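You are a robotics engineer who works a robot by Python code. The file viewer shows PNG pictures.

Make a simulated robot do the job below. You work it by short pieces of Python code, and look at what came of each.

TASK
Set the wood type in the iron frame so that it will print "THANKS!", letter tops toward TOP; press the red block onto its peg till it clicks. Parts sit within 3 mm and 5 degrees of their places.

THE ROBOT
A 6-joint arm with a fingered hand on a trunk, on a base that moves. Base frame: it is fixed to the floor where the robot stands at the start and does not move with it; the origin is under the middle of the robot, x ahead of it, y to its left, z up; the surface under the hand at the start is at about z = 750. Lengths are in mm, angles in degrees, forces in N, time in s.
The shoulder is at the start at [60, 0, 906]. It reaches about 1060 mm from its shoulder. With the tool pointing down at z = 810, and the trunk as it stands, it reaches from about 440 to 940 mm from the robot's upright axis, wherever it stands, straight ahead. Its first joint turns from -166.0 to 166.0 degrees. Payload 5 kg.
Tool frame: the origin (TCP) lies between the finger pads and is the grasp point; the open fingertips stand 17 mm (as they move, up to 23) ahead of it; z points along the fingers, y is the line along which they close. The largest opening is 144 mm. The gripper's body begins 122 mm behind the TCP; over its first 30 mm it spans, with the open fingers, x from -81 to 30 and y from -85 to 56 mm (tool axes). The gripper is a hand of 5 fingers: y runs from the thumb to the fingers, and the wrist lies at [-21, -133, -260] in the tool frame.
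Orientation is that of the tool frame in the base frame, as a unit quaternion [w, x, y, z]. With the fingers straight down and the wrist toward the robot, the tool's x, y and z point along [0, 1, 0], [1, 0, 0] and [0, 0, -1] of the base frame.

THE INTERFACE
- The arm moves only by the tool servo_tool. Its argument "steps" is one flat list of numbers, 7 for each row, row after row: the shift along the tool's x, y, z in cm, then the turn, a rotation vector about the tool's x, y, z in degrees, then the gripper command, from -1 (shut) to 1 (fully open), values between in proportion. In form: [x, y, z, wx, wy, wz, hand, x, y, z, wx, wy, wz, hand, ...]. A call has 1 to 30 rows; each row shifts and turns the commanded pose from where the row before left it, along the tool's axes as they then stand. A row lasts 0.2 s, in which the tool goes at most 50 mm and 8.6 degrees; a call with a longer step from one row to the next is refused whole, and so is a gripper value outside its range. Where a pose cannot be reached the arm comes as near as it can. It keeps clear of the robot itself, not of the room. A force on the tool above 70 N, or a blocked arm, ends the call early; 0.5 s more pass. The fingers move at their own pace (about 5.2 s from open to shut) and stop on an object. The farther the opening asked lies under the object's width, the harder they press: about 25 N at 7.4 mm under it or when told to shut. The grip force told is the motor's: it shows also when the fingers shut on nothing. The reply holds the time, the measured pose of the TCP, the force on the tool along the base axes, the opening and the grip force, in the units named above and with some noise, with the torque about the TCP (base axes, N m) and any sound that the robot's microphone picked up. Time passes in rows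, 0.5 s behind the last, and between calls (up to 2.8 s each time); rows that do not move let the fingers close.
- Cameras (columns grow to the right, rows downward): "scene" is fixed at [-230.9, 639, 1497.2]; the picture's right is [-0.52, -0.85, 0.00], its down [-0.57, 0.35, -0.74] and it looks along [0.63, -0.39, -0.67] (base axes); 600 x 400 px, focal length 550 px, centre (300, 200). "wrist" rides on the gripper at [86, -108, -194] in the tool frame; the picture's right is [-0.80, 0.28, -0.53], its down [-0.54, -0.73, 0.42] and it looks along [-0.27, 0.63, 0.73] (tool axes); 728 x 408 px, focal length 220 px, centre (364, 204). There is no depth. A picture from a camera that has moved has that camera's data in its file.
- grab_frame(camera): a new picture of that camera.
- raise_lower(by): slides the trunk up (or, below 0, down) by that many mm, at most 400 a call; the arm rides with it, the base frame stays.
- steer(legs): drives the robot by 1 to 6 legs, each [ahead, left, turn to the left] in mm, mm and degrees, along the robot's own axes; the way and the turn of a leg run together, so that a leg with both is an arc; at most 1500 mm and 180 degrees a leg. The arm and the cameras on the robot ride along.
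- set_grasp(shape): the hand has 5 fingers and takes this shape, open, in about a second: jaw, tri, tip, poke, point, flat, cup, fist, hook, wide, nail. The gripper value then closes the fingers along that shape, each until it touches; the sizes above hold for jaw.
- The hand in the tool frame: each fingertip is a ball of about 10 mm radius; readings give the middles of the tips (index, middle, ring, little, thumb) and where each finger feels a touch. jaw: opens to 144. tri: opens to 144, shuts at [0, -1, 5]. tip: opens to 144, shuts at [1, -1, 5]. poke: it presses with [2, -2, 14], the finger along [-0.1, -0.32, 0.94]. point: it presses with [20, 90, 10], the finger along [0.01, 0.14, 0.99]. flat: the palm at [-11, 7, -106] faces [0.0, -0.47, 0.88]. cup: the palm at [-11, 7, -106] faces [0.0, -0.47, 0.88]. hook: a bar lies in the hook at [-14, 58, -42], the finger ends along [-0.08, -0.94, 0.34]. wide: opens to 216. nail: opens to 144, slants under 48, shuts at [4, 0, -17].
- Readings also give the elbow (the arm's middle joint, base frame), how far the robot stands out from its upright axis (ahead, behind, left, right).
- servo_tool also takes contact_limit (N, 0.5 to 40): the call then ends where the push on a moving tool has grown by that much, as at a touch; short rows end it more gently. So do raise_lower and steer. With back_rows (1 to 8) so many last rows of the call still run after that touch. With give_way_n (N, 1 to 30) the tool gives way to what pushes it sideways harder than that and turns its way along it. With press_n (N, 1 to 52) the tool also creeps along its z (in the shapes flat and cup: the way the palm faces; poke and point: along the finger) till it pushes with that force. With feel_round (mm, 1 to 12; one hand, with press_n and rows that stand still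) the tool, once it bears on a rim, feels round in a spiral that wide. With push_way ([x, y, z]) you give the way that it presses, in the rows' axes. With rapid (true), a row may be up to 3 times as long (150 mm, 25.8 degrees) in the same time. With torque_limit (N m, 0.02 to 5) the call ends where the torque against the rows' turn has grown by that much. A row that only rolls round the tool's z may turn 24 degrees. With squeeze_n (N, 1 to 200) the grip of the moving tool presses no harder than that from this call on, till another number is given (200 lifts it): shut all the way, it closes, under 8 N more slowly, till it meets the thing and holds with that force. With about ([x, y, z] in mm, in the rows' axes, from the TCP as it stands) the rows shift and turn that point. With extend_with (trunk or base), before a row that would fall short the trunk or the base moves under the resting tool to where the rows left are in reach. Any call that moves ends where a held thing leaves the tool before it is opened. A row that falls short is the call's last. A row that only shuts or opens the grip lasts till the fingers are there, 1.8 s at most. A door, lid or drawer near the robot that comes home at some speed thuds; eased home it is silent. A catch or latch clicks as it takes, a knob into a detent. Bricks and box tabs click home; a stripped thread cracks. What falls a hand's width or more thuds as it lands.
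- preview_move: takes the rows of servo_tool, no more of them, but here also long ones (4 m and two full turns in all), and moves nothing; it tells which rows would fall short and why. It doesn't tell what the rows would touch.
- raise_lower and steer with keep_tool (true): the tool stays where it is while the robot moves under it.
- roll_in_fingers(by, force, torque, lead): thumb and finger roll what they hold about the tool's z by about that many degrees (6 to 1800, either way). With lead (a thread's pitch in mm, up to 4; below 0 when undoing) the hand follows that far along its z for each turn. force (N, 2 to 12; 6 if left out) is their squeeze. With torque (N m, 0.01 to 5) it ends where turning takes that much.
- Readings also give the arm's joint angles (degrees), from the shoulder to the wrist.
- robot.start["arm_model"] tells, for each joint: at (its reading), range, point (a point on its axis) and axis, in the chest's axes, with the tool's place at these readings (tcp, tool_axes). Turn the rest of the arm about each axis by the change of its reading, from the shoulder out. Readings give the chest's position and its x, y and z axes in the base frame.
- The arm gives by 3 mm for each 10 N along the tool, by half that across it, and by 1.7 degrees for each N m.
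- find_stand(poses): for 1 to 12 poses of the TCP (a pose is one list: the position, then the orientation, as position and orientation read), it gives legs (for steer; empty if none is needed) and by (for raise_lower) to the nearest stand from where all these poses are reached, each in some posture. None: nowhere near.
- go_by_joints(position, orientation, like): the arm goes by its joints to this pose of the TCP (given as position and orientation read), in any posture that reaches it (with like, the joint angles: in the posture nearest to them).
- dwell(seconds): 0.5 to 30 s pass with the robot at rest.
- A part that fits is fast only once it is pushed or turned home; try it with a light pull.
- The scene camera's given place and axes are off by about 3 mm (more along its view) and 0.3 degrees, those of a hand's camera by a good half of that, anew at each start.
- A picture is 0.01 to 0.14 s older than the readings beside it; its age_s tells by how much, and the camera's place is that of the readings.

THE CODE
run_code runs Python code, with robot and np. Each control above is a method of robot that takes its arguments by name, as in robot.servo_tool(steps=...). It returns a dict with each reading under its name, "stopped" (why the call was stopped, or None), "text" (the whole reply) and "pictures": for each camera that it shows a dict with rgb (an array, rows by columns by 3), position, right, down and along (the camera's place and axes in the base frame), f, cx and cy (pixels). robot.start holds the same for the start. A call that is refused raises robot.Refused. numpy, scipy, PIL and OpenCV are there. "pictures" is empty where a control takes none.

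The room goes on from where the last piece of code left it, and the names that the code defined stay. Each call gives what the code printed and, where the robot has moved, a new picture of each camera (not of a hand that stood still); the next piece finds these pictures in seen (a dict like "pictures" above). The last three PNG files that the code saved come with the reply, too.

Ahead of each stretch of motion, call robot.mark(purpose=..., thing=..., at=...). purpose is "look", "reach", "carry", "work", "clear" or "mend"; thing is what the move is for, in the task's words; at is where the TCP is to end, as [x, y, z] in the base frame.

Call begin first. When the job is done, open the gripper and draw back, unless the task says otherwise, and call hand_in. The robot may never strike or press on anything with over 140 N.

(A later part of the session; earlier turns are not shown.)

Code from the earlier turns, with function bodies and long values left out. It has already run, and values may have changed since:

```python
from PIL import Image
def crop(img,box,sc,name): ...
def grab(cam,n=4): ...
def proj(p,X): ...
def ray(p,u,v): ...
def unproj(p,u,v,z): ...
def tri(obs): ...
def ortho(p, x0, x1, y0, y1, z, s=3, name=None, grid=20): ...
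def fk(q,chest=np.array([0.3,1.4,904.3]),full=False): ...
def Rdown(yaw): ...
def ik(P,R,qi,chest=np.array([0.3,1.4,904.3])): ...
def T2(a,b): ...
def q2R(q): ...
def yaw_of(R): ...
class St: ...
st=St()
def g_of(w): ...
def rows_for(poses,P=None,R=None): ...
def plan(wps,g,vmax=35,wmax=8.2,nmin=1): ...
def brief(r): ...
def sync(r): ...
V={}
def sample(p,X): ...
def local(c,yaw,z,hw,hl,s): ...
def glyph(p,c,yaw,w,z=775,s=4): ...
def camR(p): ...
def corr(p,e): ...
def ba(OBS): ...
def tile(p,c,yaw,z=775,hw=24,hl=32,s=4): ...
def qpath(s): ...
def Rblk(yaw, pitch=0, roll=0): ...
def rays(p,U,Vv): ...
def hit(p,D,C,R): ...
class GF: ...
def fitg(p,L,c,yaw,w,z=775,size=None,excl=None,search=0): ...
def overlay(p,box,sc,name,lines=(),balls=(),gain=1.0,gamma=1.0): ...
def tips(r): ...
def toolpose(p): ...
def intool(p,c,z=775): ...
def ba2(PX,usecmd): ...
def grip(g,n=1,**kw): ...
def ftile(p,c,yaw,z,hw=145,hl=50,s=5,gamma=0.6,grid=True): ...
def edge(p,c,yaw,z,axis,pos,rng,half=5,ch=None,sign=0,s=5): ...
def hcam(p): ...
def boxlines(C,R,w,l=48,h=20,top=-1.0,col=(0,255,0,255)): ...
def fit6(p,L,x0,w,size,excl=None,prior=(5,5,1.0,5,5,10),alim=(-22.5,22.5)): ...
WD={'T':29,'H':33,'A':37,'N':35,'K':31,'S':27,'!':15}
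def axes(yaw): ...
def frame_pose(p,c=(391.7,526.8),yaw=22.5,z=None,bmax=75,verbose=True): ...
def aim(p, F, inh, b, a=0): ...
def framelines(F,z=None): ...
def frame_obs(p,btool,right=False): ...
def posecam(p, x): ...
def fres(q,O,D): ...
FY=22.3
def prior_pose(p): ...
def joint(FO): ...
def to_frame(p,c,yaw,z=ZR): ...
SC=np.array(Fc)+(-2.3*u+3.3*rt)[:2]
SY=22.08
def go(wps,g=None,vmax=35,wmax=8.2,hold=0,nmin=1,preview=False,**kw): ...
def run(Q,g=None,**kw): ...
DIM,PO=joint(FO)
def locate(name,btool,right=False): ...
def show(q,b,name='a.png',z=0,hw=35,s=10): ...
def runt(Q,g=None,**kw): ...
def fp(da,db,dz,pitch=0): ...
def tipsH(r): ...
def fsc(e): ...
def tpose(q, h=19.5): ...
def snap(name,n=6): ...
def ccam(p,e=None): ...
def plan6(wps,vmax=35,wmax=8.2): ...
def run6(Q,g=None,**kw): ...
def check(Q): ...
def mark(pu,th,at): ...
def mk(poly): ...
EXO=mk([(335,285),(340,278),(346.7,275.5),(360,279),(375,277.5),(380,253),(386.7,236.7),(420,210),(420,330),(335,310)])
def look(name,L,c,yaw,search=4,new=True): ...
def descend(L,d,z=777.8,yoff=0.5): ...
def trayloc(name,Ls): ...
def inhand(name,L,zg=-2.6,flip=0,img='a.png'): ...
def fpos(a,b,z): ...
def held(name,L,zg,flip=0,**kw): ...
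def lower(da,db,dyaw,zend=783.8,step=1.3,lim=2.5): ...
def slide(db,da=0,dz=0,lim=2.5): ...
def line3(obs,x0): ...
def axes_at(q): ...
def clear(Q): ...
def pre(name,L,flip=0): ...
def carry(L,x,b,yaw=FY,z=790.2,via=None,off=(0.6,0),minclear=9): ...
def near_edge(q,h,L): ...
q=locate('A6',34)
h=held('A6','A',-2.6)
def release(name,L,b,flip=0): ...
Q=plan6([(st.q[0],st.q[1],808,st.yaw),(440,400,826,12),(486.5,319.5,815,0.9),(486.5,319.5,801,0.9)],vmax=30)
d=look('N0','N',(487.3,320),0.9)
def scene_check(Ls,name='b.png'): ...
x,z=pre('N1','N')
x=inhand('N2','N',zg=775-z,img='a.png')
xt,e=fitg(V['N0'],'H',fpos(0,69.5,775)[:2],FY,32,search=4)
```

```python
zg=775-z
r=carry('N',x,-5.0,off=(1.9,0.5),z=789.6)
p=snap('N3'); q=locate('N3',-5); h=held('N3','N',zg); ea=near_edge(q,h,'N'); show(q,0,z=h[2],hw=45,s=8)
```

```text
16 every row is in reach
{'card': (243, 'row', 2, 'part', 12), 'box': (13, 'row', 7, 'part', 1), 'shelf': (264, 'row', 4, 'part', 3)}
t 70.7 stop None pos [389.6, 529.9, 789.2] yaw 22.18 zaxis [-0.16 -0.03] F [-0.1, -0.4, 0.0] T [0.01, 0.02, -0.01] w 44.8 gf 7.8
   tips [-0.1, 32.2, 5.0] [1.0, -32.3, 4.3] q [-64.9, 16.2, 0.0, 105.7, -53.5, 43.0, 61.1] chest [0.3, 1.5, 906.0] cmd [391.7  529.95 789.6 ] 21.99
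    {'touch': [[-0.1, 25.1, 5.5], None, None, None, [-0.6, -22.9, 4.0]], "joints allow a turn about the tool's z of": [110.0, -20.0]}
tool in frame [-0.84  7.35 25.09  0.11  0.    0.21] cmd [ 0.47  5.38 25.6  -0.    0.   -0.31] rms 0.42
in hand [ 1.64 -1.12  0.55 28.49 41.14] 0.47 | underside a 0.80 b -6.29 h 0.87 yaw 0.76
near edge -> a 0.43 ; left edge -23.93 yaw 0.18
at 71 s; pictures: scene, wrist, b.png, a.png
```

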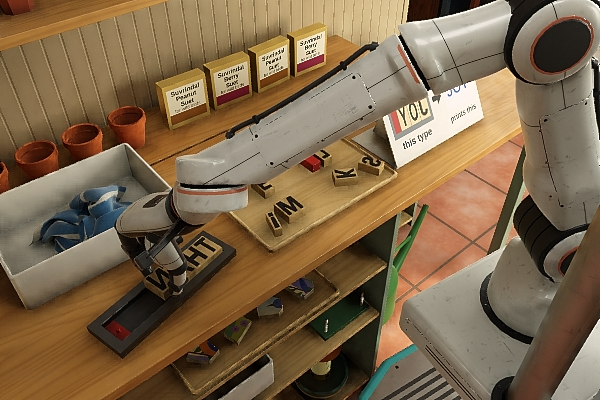

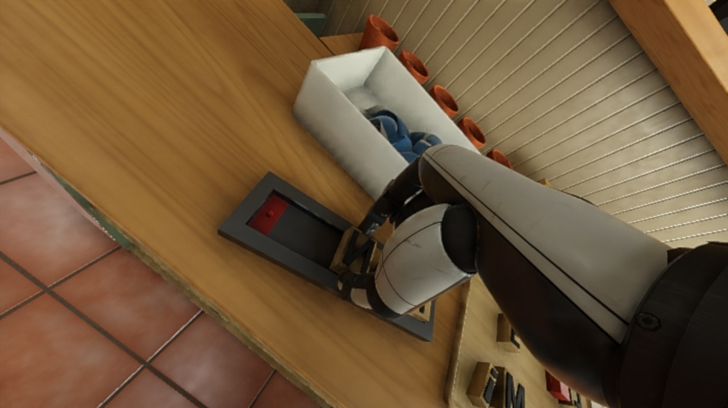

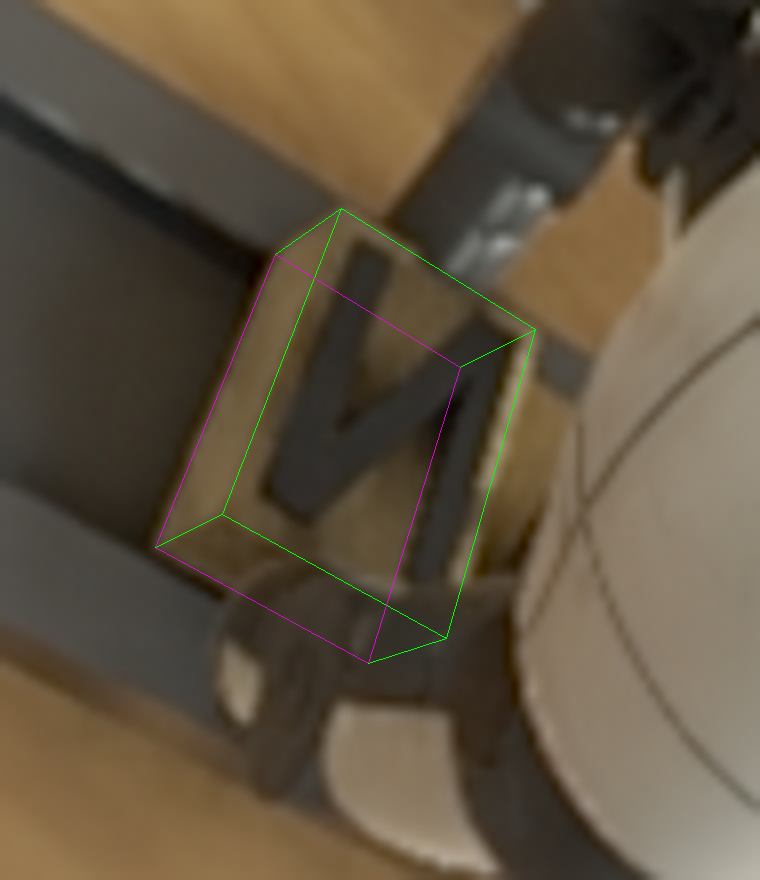

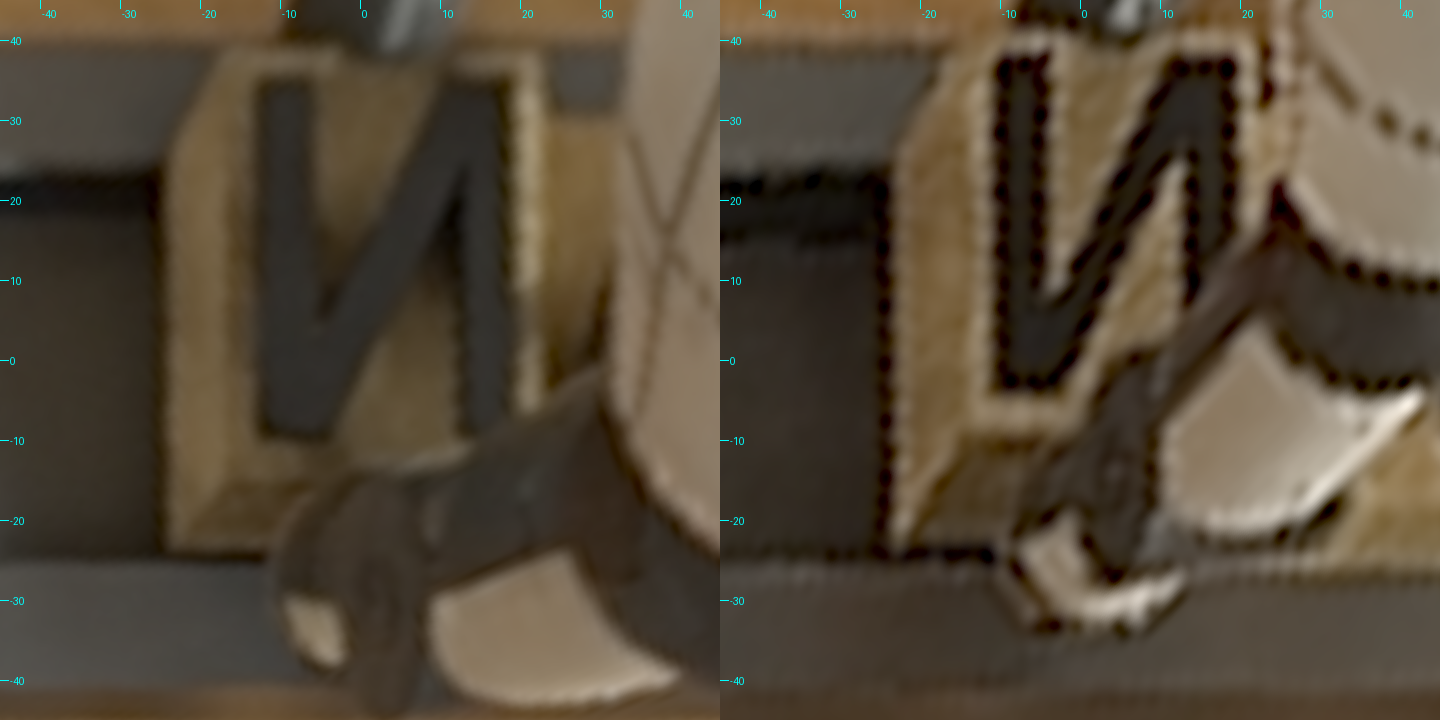

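```python
r=lower(0,0.5,-0.2,zend=784.4)
p=snap('N4'); q=locate('N4',-5); h=held('N4','N',zg); show(q,0,z=0,hw=45,s=8)
assert h[2]<-2
r=slide(-1.9-h[1],0,0)
p=snap('N5'); q=locate('N5',-2); h=held('N5','N',zg); show(q,0,z=0,hw=45,s=8)
assert abs(h[1]+2.2)<1.0
x=release('N6','N',-2.3)
```

```text
t 71.8 stop None pos [389.4, 528.3, 786.0] yaw 22.17 zaxis [-0.22 -0.13] F [-0.3, -0.1, 0.1] T [-0.01, -0.01, 0.03] w 44.8 gf 7.7
   tips [-0.1, 32.2, 5.0] [1.0, -32.3, 4.3] q [-64.8, 16.4, 0.0, 105.9, -53.8, 42.6, 61.7] chest [0.3, 1.5, 906.0] cmd [391.89 529.49 784.4 ] 21.79
    {'touch': [[0.0, 24.9, 4.7], None, None, None, [0.2, -23.3, 3.6]], "joints allow a turn about the tool's z of": [110.0, -20.0]}
tool in frame [-0.55  6.67 22.41  0.2  -0.04  0.2 ] cmd [ 0.47  4.88 20.4  -0.    0.   -0.51] rms 0.49
in hand [ 1.78 -1.08  0.53 28.55 41.06] 0.46 | underside a 1.25 b -5.68 h -1.81 yaw 0.73
Traceback (most recent call last):
  File "code50", line 4, in <module>
    assert h[2]<-2
           ^^^^^^^
AssertionError
at 72 s; pictures: scene, wrist, b.png, a.png
```

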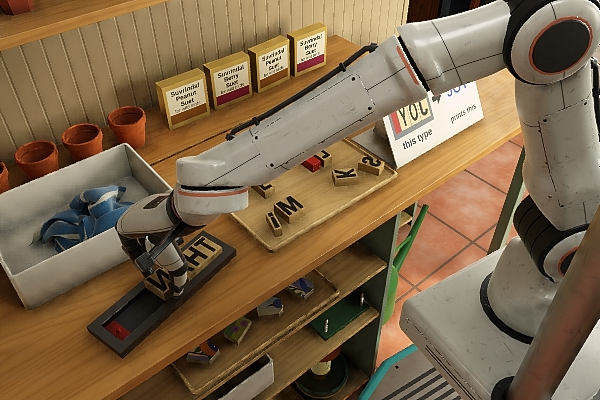

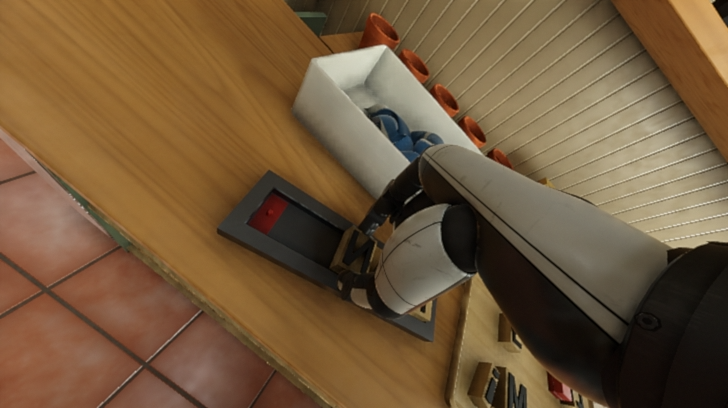

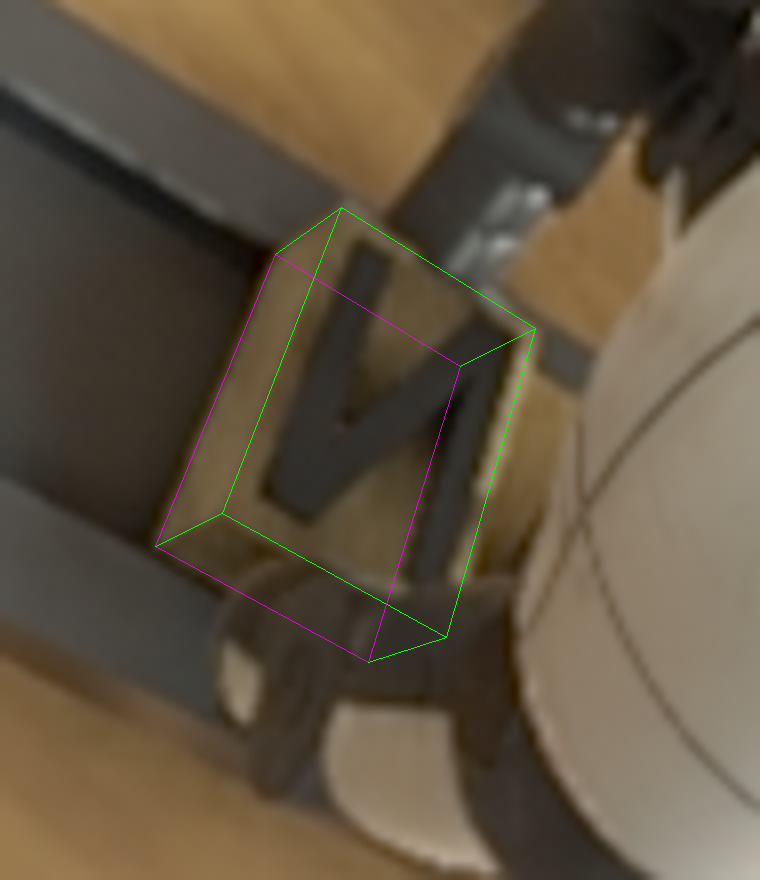

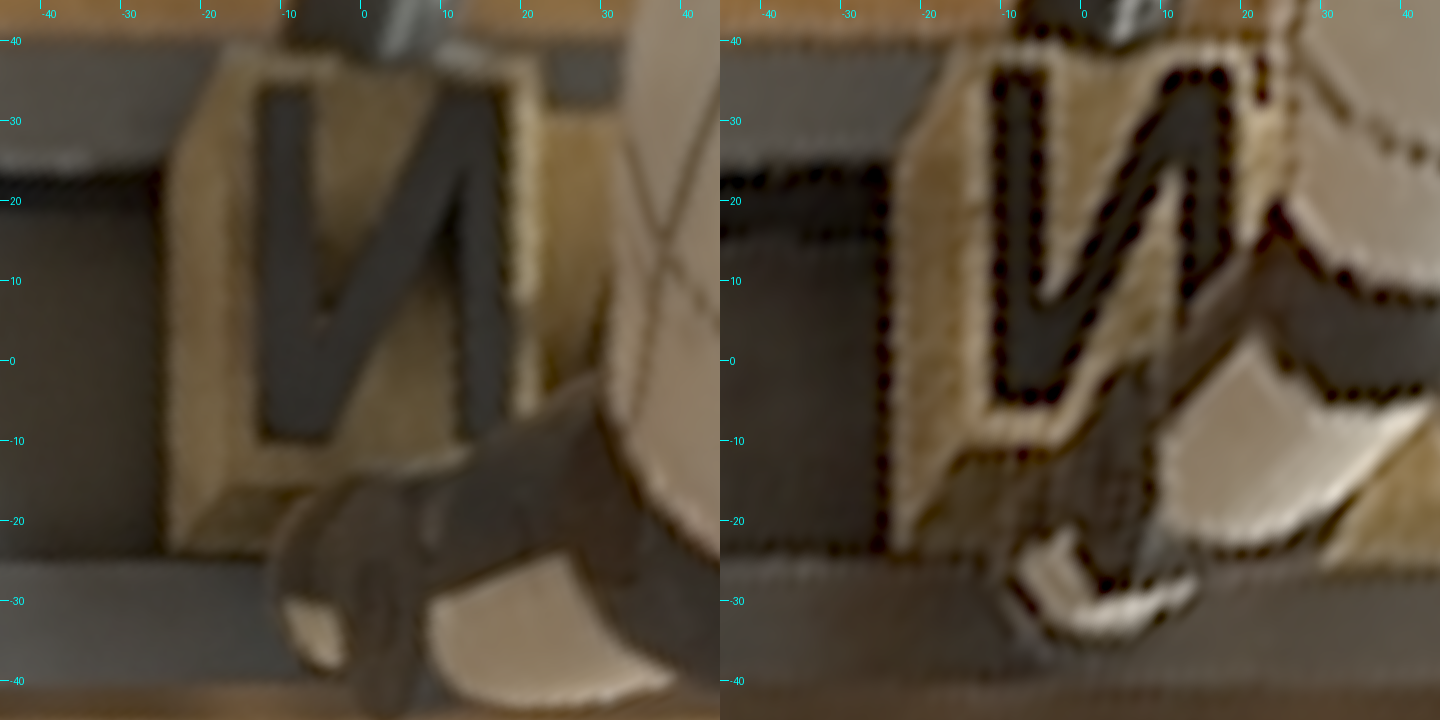

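```python
r=slide(-1.8-h[1],-0.3,-1.8)
p=snap('N5'); q=locate('N5',-2); h=held('N5','N',zg); show(q,0,z=0,hw=45,s=8)
assert abs(h[1]+2.2)<1.0 and h[2]<-2.5
x=release('N6','N',-2.3)
```

```text
t 72.8 stop None pos [390.7, 524.1, 784.5] yaw 22.18 zaxis [-0.16 -0.03] F [-0.1, 0.7, 0.4] T [0.03, 0.0, 0.01] w 44.8 gf 8.1
   tips [-0.1, 32.2, 5.0] [1.0, -32.3, 4.3] q [-64.4, 16.1, 0.0, 106.8, -53.9, 41.9, 62.1] chest [0.3, 1.5, 906.0] cmd [393.08 525.79 782.6 ] 21.79
    {'touch': [[-0.1, 24.2, 4.5], None, None, None, [-0.8, -23.4, 4.4]], "joints allow a turn about the tool's z of": [120.0, -20.0]}
tool in frame [-1.01  2.24 19.25  0.13 -0.07  0.19] cmd [ 0.17  1.   18.6  -0.    0.   -0.51] rms 0.42
in hand [ 1.67 -1.03  0.3  28.58 40.98] 0.45 | underside a 0.69 b -1.27 h -4.97 yaw 0.48
t 74.1 stop None pos [390.8, 524.1, 784.6] yaw 22.18 zaxis [-0.16 -0.03] F [0.3, 0.1, 0.5] T [0.03, 0.02, -0.05] w 54.1 gf 0.1
   tips [-1.0, 37.0, 5.6] [-0.3, -37.6, 4.2] q [-64.4, 16.1, 0.0, 106.7, -53.9, 41.9, 62.1] chest [0.3, 1.5, 906.0] cmd [393.08 525.79 782.6 ] 21.79
    {'mean force': [0.04, 0.16, 0.0], "joints allow a turn about the tool's z of": [120.0, -20.0]}
tool in frame [-1.06  1.83 19.23  0.15 -0.08  0.17] cmd [ 0.17  1.   18.6  -0.    0.   -0.51] rms 0.36
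N set at [-0.17  1.4   0.2  29.04 41.27] 0.33
at 74 s; pictures: scene, wrist, b.png, a.png, c.png
```

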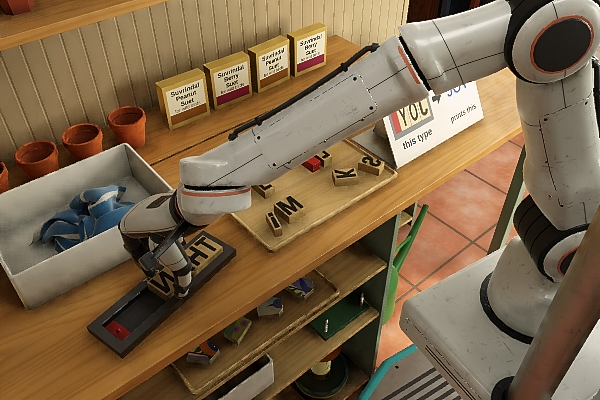

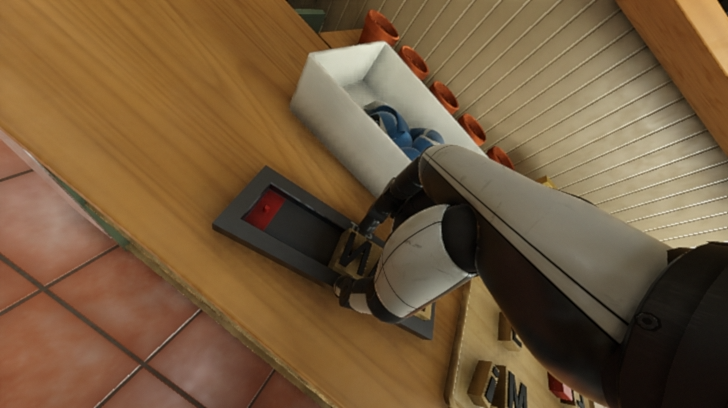

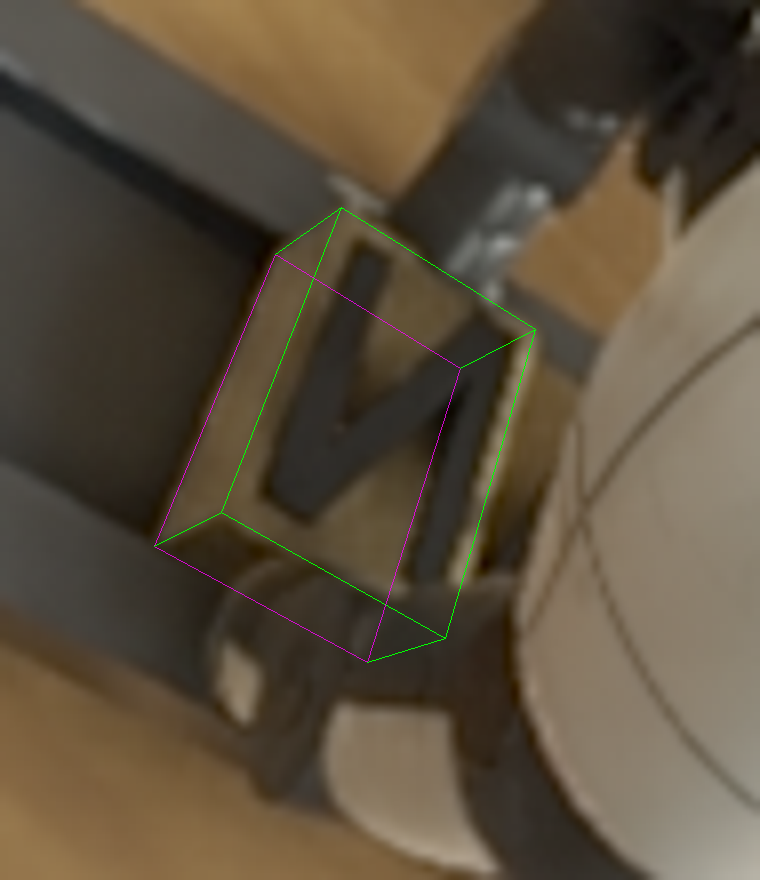

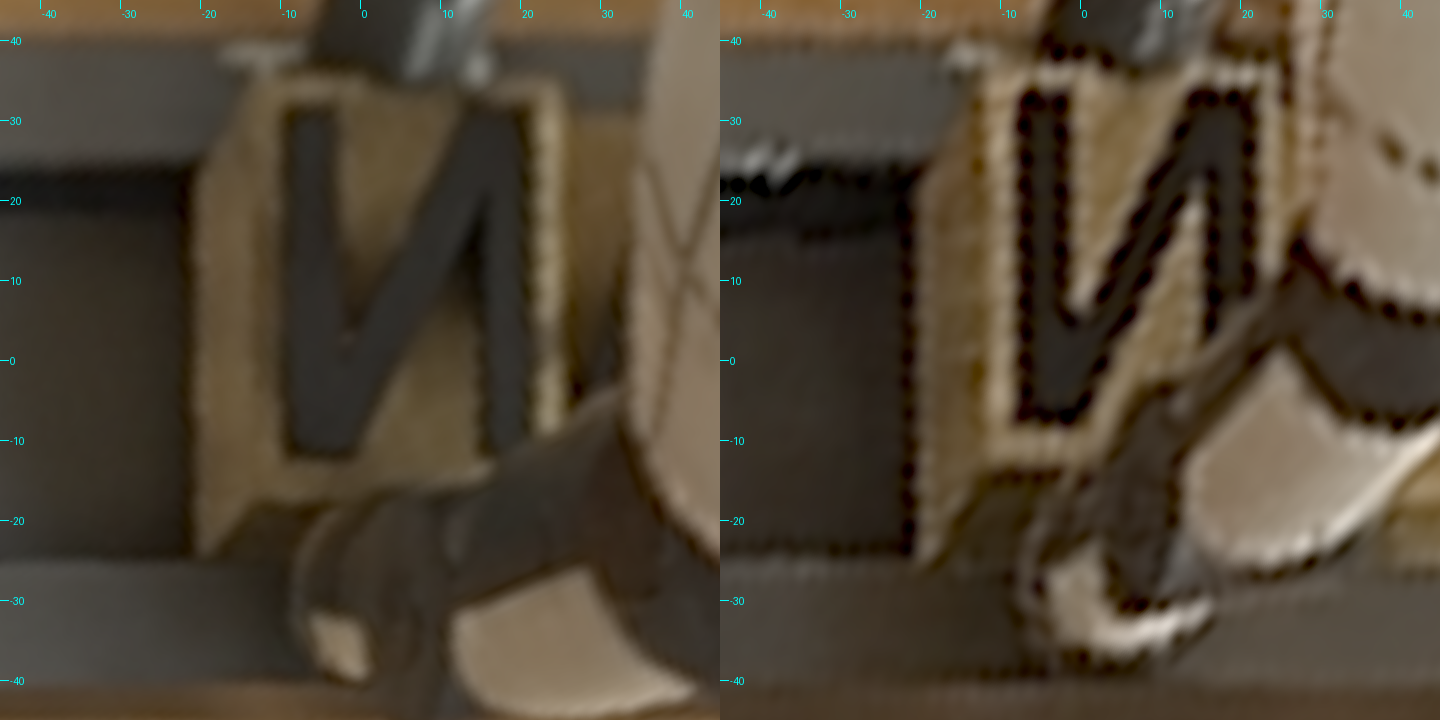

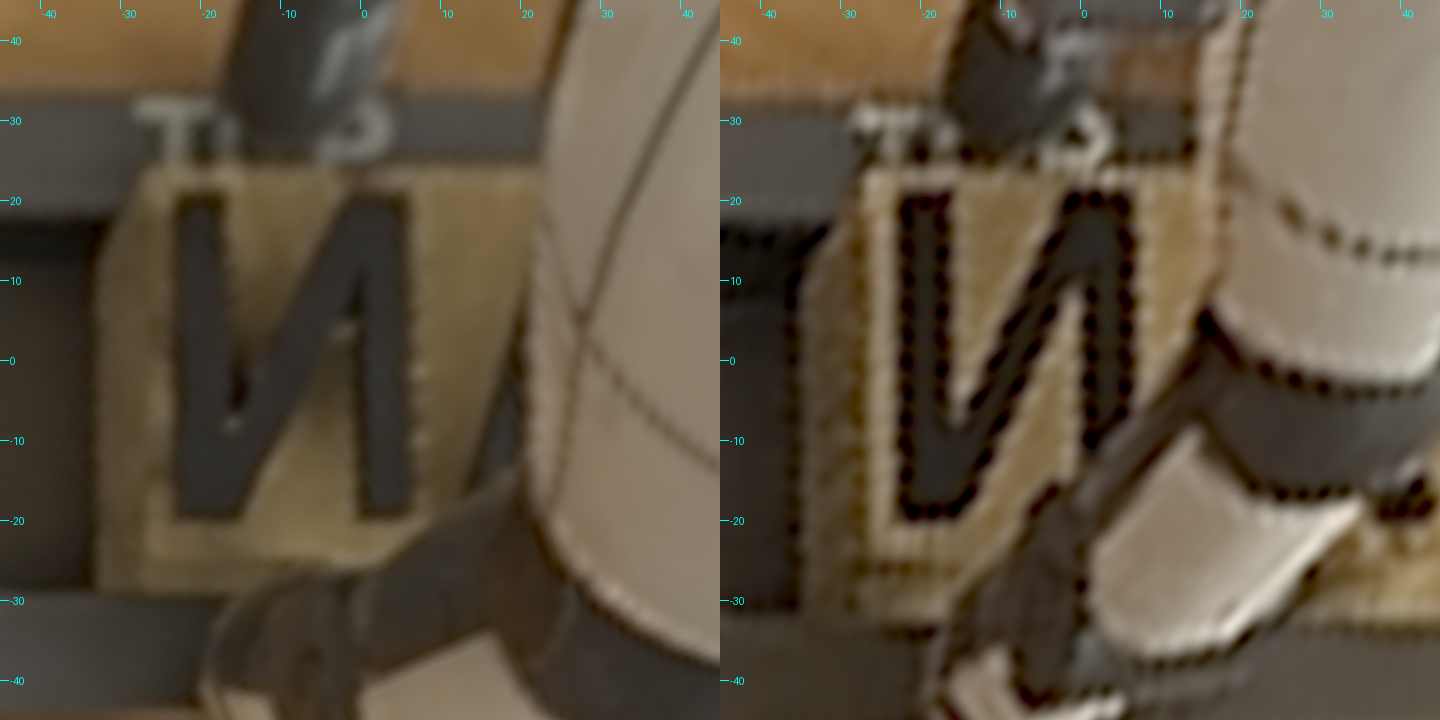

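```python
Q=plan6([(st.q[0],st.q[1],808,st.yaw),(430,320,830,-45),(466,110,818,-110.5),(466,107.3,801,-112)],vmax=34)
assert check(Q) and clear(Q)>10
clear([(466.6,106.8,778,-112)])
mark("reach","wood type K",(466.6,106.8,777.8))
r=run6(Q,g_of(58))
d=look('K0','K',(466.6,106.8),-112)
scene_check([('T',101),('H',69.5),('A',34),('N',-1.5)])
```

```text
21 every row is in reach
{'card': (57, 'row', 20, 'part', 2), 'box': (38, 'row', 0, 'part', 11), 'shelf': (176, 'row', 18, 'part', 19)}
{'card': (53, 'row', 0, 'part', 2), 'box': (229, 'row', 0, 'part', 18), 'shelf': (191, 'row', 0, 'part', 19)}
t 78.8 stop None pos [465.8, 107.4, 800.7] yaw -111.79 zaxis [-0.25 -0.07] F [0.4, -0.2, -0.5] T [-0.02, 0.01, 0.0] w 57.5 gf 0.0
   tips [0.4, 39.0, 6.8] [-0.2, -39.9, 4.3] q [-28.8, 14.2, 0.0, 106.8, -57.3, 108.8, 112.0] chest [0.1, 0.3, 906.2] cmd [466.  107.3 801. ] -112.0
    {"joints allow a turn about the tool's z of": [90.0, -110.0]}
K [ 466.98  106.63 -113.09   24.14   41.05] 0.38 rel [ 1.35 -0.78 -1.29] z 800.1
K [ 466.98  106.25 -113.29   24.21   41.23] 0.37 rel [ 0.98 -1.05 -1.29] z 801.0
T a 0.24 b 102.26 yaw -0.01 [22.22 40.2 ] 0.26
H a 0.14 b 71.00 yaw -0.03 [28.06 40.75] 0.23
A a -0.28 b 35.62 yaw -0.54 [30.71 40.14] 0.29
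N a -0.08 b -0.78 yaw -0.29 [29.83 41.06] 0.32
at 79 s; pictures: scene, wrist, b.png
```

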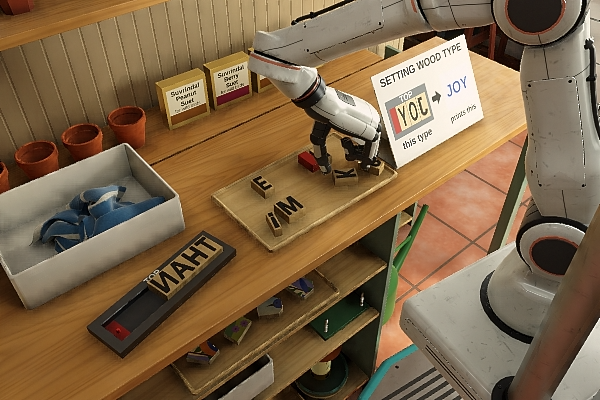

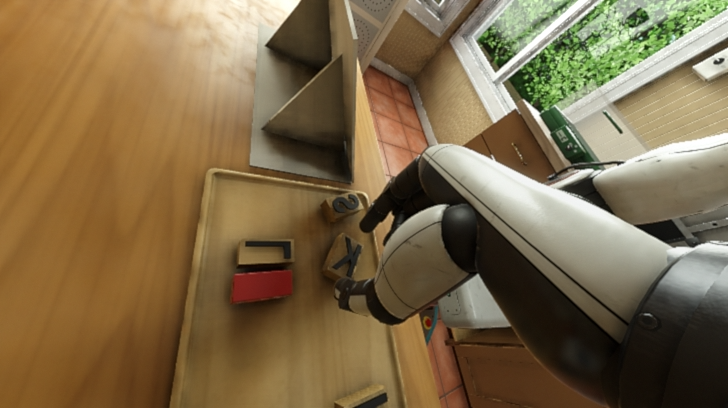

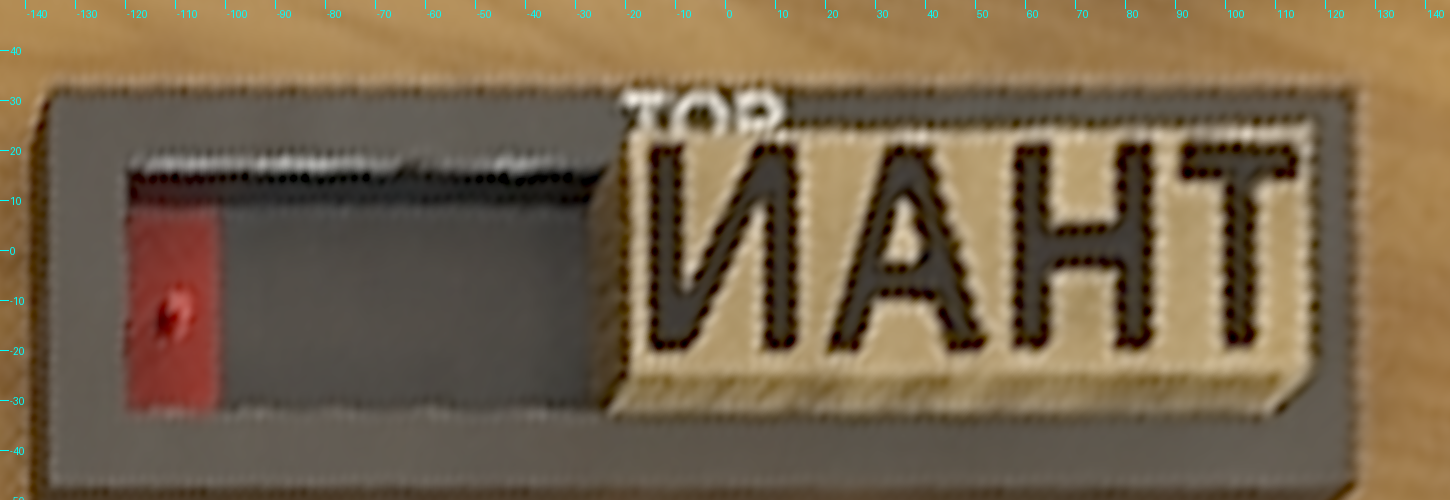

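```python
WD['K']=31.5
d[2]=-0.5
r=descend('K',d+[-0.5,-0.5,0],yoff=0.5)
x,z=pre('K1','K')
assert abs(x[1]+0.3)<2 and abs(x[0])<3.5 and abs(z-777.7)<1.0
zg=775-z
r=grip(-1,squeeze_n=8); x=inhand('K2','K',zg=zg,img='c.png')
assert 41<r['width']<49 and r['touch'][0] and r['touch'][4]
r=carry('K',x,-37.0,off=(2.2,0.9),z=790.0,via=[(440,330,832,-45)])
p=snap('K3'); q=locate('K3',-37); h=held('K3','K',zg); ea=near_edge(q,h,'K'); show(q,-30,z=h[2],hw=45,s=8)
```

```text
t 80.0 stop None pos [467.4, 106.0, 778.3] yaw -112.26 zaxis [-0.09  0.13] F [-1.4, -0.5, 0.6] T [0.05, 0.01, -0.01] w 57.5 gf 0.0
   tips [0.4, 39.0, 6.8] [-0.2, -39.9, 4.3] q [-28.2, 15.8, 0.0, 108.0, -55.2, 104.6, 115.0] chest [0.1, 0.3, 906.2] cmd [467.22 106.19 777.8 ] -112.5
    {"joints allow a turn about the tool's z of": [90.0, -110.0]}
z 777.7 [-0.51 -1.43 -0.18 24.59 40.7 ] 0.38
t 81.5 stop None pos [467.4, 106.0, 778.6] yaw -112.26 zaxis [-0.07  0.25] F [0.5, 0.5, 0.4] T [-0.02, 0.02, -0.01] w 45.9 gf 8.2
   tips [-0.2, 32.2, 5.1] [0.4, -32.6, 4.1] q [-28.2, 15.8, 0.0, 108.0, -55.2, 104.6, 115.0] chest [0.1, 0.3, 906.2] cmd [467.22 106.19 777.8 ] -112.5
    {'mean force': [0.19, -0.11, 0.2], 'touch': [[0.3, 24.6, 4.9], None, None, None, [0.0, -24.2, 4.5]], "joints allow a turn about the tool's z of": [90.0, -110.0]}
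in hand [ 0.11 -1.79  0.01 24.38 40.89] 0.43
25 every row is in reach
{'card': (53, 'row', 0, 'part', 2), 'box': (36, 'row', 16, 'part', 1), 'shelf': (177, 'row', 3, 'part', 19)}
t 86.9 stop None pos [378.7, 560.5, 791.2] yaw 22.18 zaxis [-0.25  0.03] F [0.2, 0.8, -0.5] T [0.02, 0.02, -0.01] w 43.7 gf 8.3
   tips [-0.2, 32.2, 5.1] [0.4, -32.6, 4.1] q [-67.3, 19.4, 0.0, 100.8, -53.6, 46.0, 61.4] chest [-0.1, 2.5, 905.2] cmd [380.86 560.66 790.  ] 21.99
    {'touch': [[0.5, 23.8, 4.6], None, None, None, [0.3, -23.8, 4.2]], "joints allow a turn about the tool's z of": [100.0, -20.0]}
tool in frame [ 0.73 40.21 27.08  0.45  0.04  0.03] cmd [ 2.1  37.89 26.    0.   -0.   -0.31] rms 0.61
in hand [-0.05 -1.69 -0.48 24.59 42.12] 0.40 | underside a 0.67 b -38.70 h 3.34 yaw -0.45
near edge -> a 0.92 ; left edge -54.58 yaw 0.44
at 87 s; pictures: scene, wrist, c.png, b.png, a.png
```

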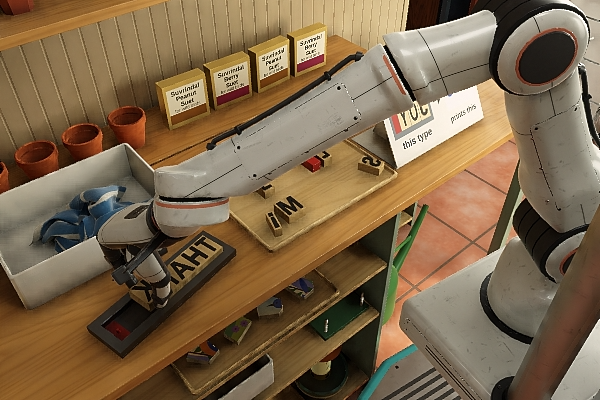

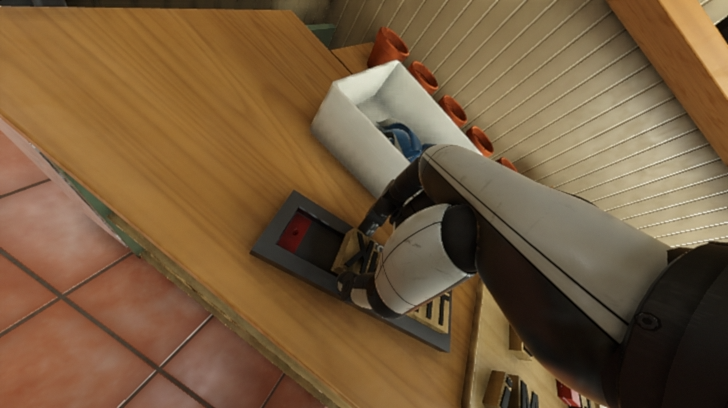

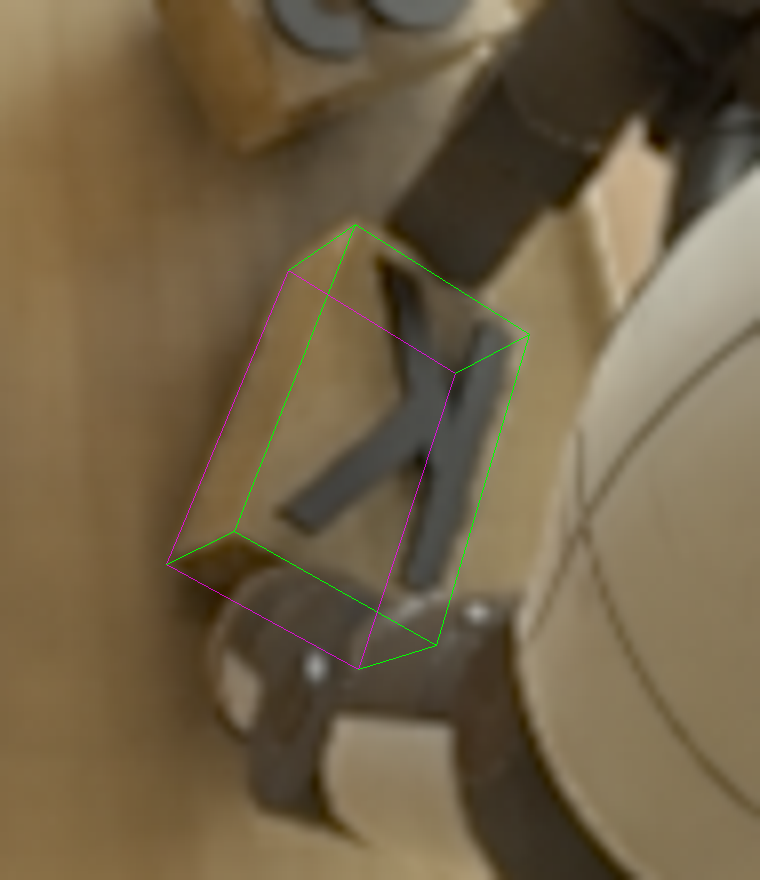

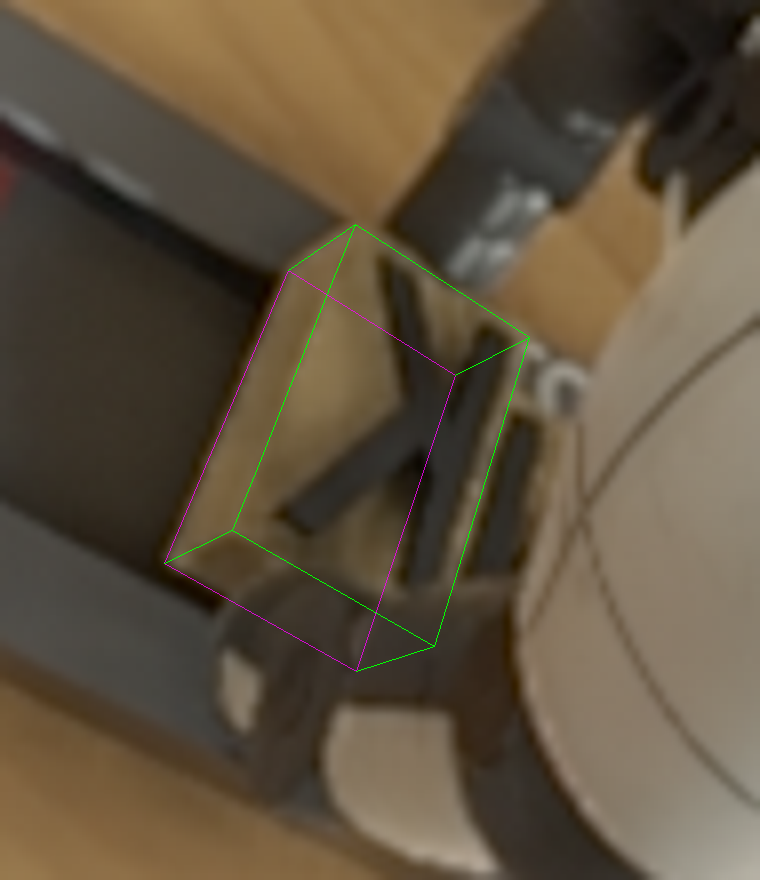

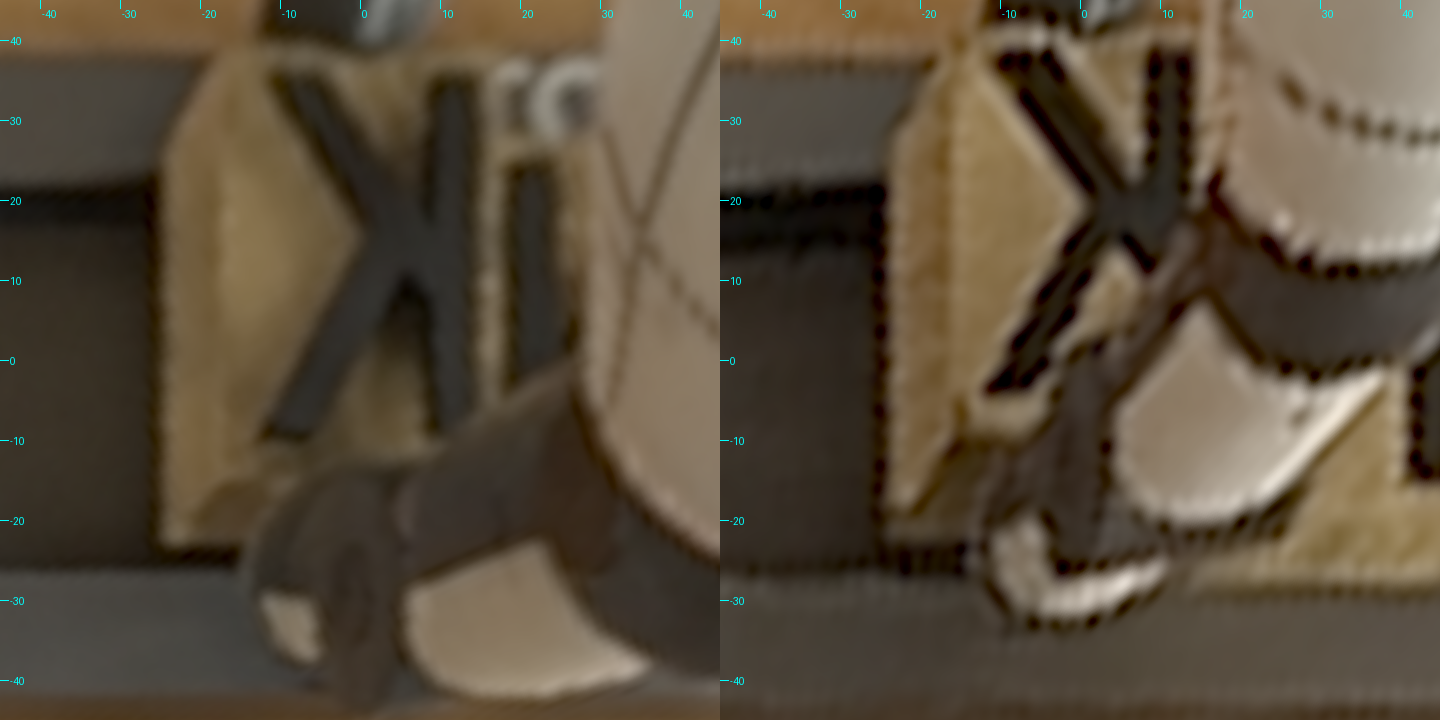

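```python
r=lower(-0.45,1.0,0,zend=783.2)
p=snap('K4'); q=locate('K4',-37); h=held('K4','K',zg); show(q,-30,z=0,hw=45,s=8)
assert h[2]<-1.5 and not r['stopped']
r=slide(-34.6-h[1],0,min(0,19.7-PO['K4'][2]))
p=snap('K5'); q=locate('K5',-35); h=held('K5','K',zg); show(q,-30,z=0,hw=45,s=8)
assert abs(h[1]+34.8)<1.0 and h[2]<-2.5
x=release('K6','K',-34.8)
```

```text
t 89.0 stop stopped in row 7: the force on the tool changed by as much as was asked; the commanded pose now lies on the row's line, as far along as the tool got pos [379.0, 558.2, 783.9] yaw 22.18 zaxis [-0.25  0.03] F [-0.6, -0.4, -0.3] T [0.02, 0.0, -0.01] w 43.7 gf 8.2
   tips [-0.2, 32.2, 5.1] [0.4, -32.6, 4.1] q [-67.3, 19.7, 0.0, 101.5, -54.1, 45.2, 62.6] chest [-0.1, 2.5, 905.2] cmd [380.82 559.56 783.9 ] 21.99
    {'touch': [[0.1, 23.8, 5.1], None, None, None, [-0.2, -23.9, 4.1]], "joints allow a turn about the tool's z of": [100.0, -20.0], 'stopped in row 7': "the force on the tool changed by as much as was asked; the commanded pose now lies on the row's line, as far along as the tool got"}
tool in frame [ 0.08 39.08 20.39  0.45  0.01 -0.01] cmd [ 1.65 36.89 19.9   0.   -0.   -0.31] rms 0.57
in hand [ 0.22 -1.73 -0.28 24.54 41.41] 0.38 | underside a 0.30 b -37.54 h -3.34 yaw -0.28
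Traceback (most recent call last):
  File "code54", line 4, in <module>
    assert h[2]<-1.5 and not r['stopped']
           ^^^^^^^^^^^^^^^^^^^^^^^^^^^^^^
AssertionError
at 89 s; pictures: scene, wrist, b.png, a.png
```

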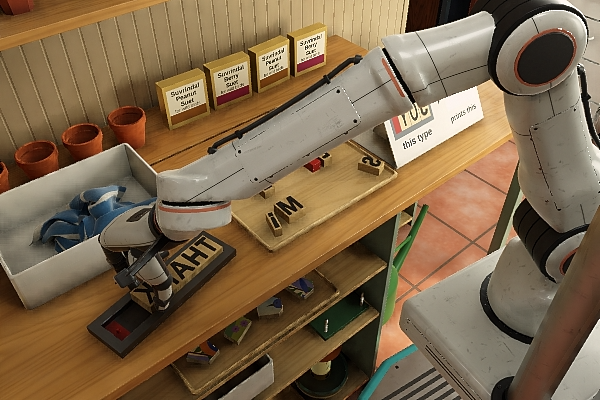

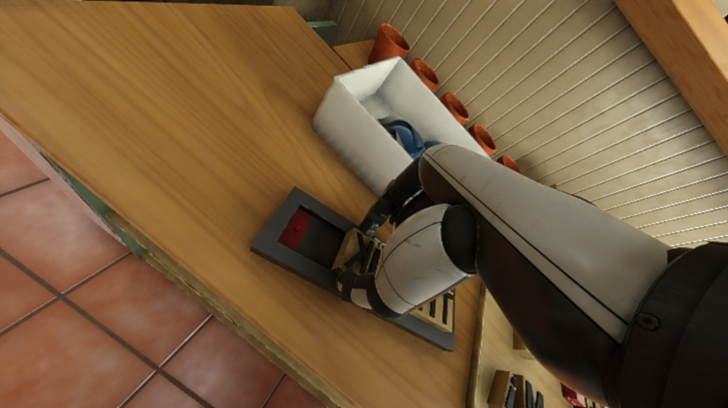

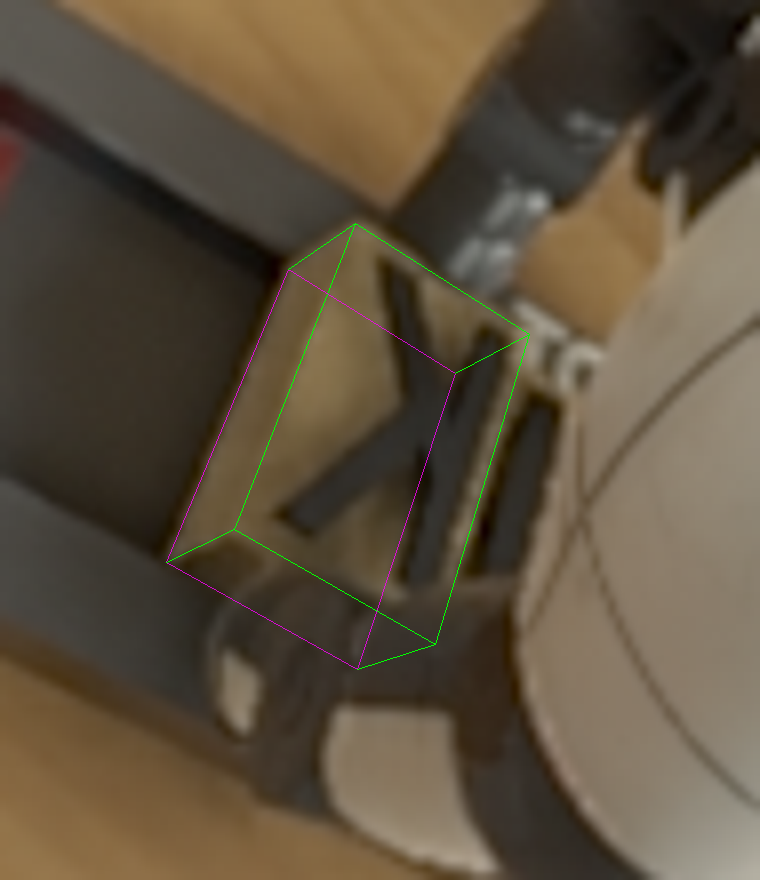

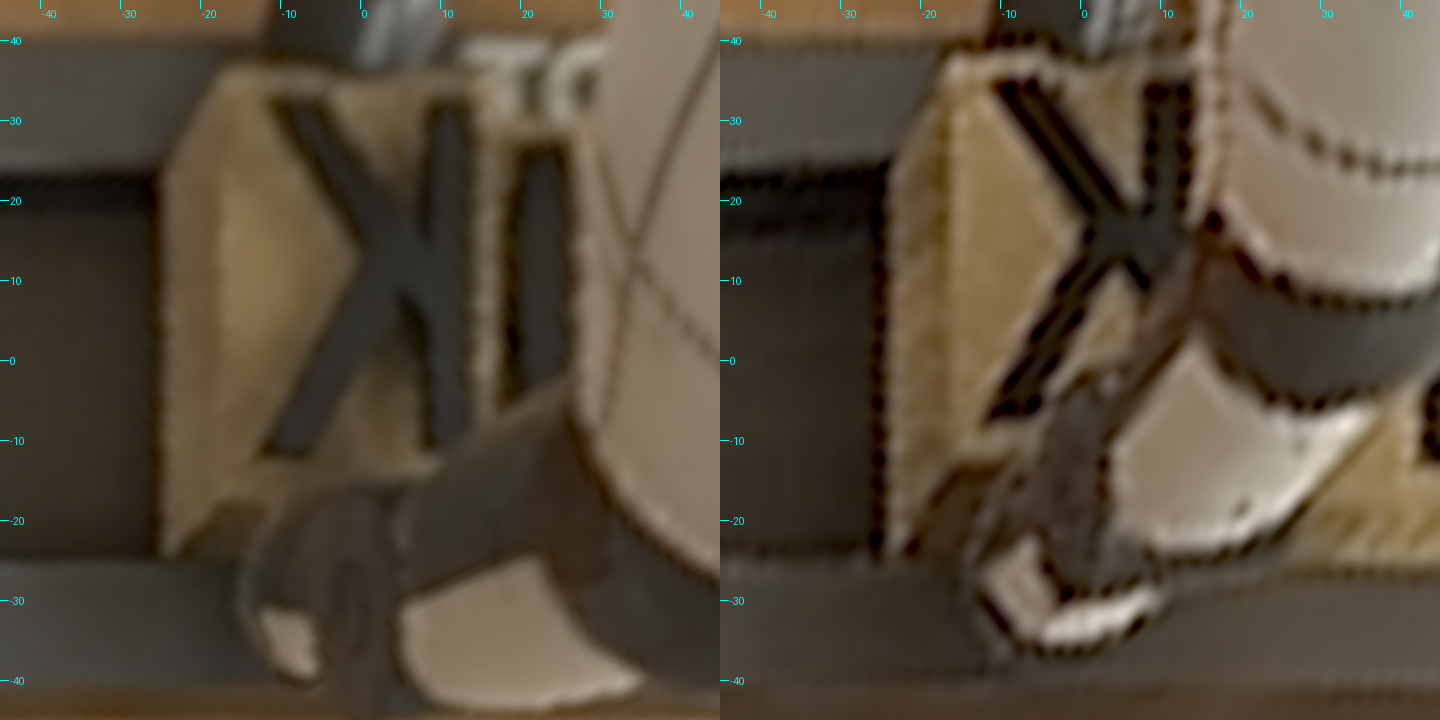

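```python
r=slide(-34.7-h[1],0,0)
p=snap('K5'); q=locate('K5',-35); h=held('K5','K',zg)
assert abs(h[1]+34.9)<1.2 and h[2]<-2.5
x=release('K6','K',-34.8)
assert abs(x[0])<1.8 and abs(-x[1]+35)<2 and abs(x[2])<1.8
Q=plan6([(st.q[0],st.q[1],808,st.yaw),(430,290,830,-70),(466.5,50,818,-147),(468,38.3,801,-149.5)],vmax=34)
assert check(Q) and clear(Q)>10
mark("reach","wood type S",(468.7,37.8,777.8))
r=run6(Q,g_of(56))
WD['S']=28
d=look('S0','S',(468.7,37.8),-149.5)
scene_check([('T',102),('H',71),('A',35.5),('N',-1),('K',-35)])
overlay(V['S0'],(260,170,420,330),6,'a.png',gamma=0.7)
```

```text
t 89.6 stop None pos [379.2, 556.6, 784.8] yaw 22.18 zaxis [-0.25  0.03] F [-0.2, -0.3, 0.1] T [0.01, 0.01, -0.02] w 43.7 gf 7.8
   tips [-0.2, 32.2, 5.1] [0.4, -32.6, 4.1] q [-67.0, 19.4, 0.0, 101.9, -54.1, 44.9, 62.6] chest [-0.1, 2.5, 905.2] cmd [381.9  556.93 783.9 ] 21.99
    {'touch': [[-0.4, 24.3, 4.6], None, None, None, [0.0, -24.6, 4.4]], "joints allow a turn about the tool's z of": [100.0, -20.0]}
tool in frame [ 0.08 37.43 20.25  0.43  0.01  0.  ] cmd [ 1.65 34.05 19.9   0.   -0.   -0.31] rms 0.56
in hand [ 0.19 -1.74 -0.37 24.58 41.53] 0.38 | underside a 0.27 b -35.87 h -3.49 yaw -0.37
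t 91.1 stop None pos [379.2, 556.8, 784.8] yaw 22.18 zaxis [-0.25  0.03] F [-0.1, 0.6, 0.5] T [0.02, -0.01, -0.01] w 53.5 gf 0.1
   tips [-0.2, 37.1, 5.6] [-0.4, -38.3, 5.4] q [-67.1, 19.5, 0.0, 101.8, -54.1, 45.0, 62.6] chest [-0.1, 2.5, 905.2] cmd [381.9  556.93 783.9 ] 21.99
    {'mean force': [-0.22, -0.13, -0.23], "joints allow a turn about the tool's z of": [100.0, -20.0]}
tool in frame [ 0.23 36.69 20.36  0.46 -0.   -0.04] cmd [ 1.65 34.05 19.9   0.   -0.   -0.31] rms 0.57
K set at [-0.09 36.41  0.6  25.16 41.06] 0.33
25 every row is in reach
{'card': (34, 'row', 24, 'part', 0), 'box': (43, 'row', 4, 'part', 2), 'shelf': (158, 'row', 23, 'part', 18)}
t 97.1 stop None pos [468.7, 37.9, 802.2] yaw -149.08 zaxis [-0.06 -0.1 ] F [-0.3, -0.6, 0.5] T [-0.03, 0.0, 0.01] w 55.3 gf 0.0
   tips [0.5, 38.3, 6.6] [0.7, -39.0, 5.5] q [-13.7, 18.2, 0.0, 101.1, -50.5, 118.6, 124.8] chest [0.5, 0.6, 906.0] cmd [468.   38.3 801. ] -149.5
    {"joints allow a turn about the tool's z of": [60.0, -140.0]}
S [ 469.22   40.38 -150.48   20.57   39.73] 0.30 rel [ 1.24  2.06 -1.49] z 800.4
S [ 468.92   40.44 -150.97   20.65   39.78] 0.31 rel [ 0.92  2.14 -1.47] z 801.0
T a 0.23 b 102.26 yaw 0.01 [22.16 40.11] 0.25
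H a 0.14 b 70.99 yaw -0.03 [28.05 40.74] 0.23
A a -0.29 b 35.62 yaw -0.54 [30.73 40.16] 0.29
N a -0.07 b -0.79 yaw -0.28 [29.82 41.04] 0.32
K a -0.15 b -35.71 yaw 0.54 [24.96 40.66] 0.35
at 97 s; pictures: scene, wrist, c.png, b.png, a.png
```

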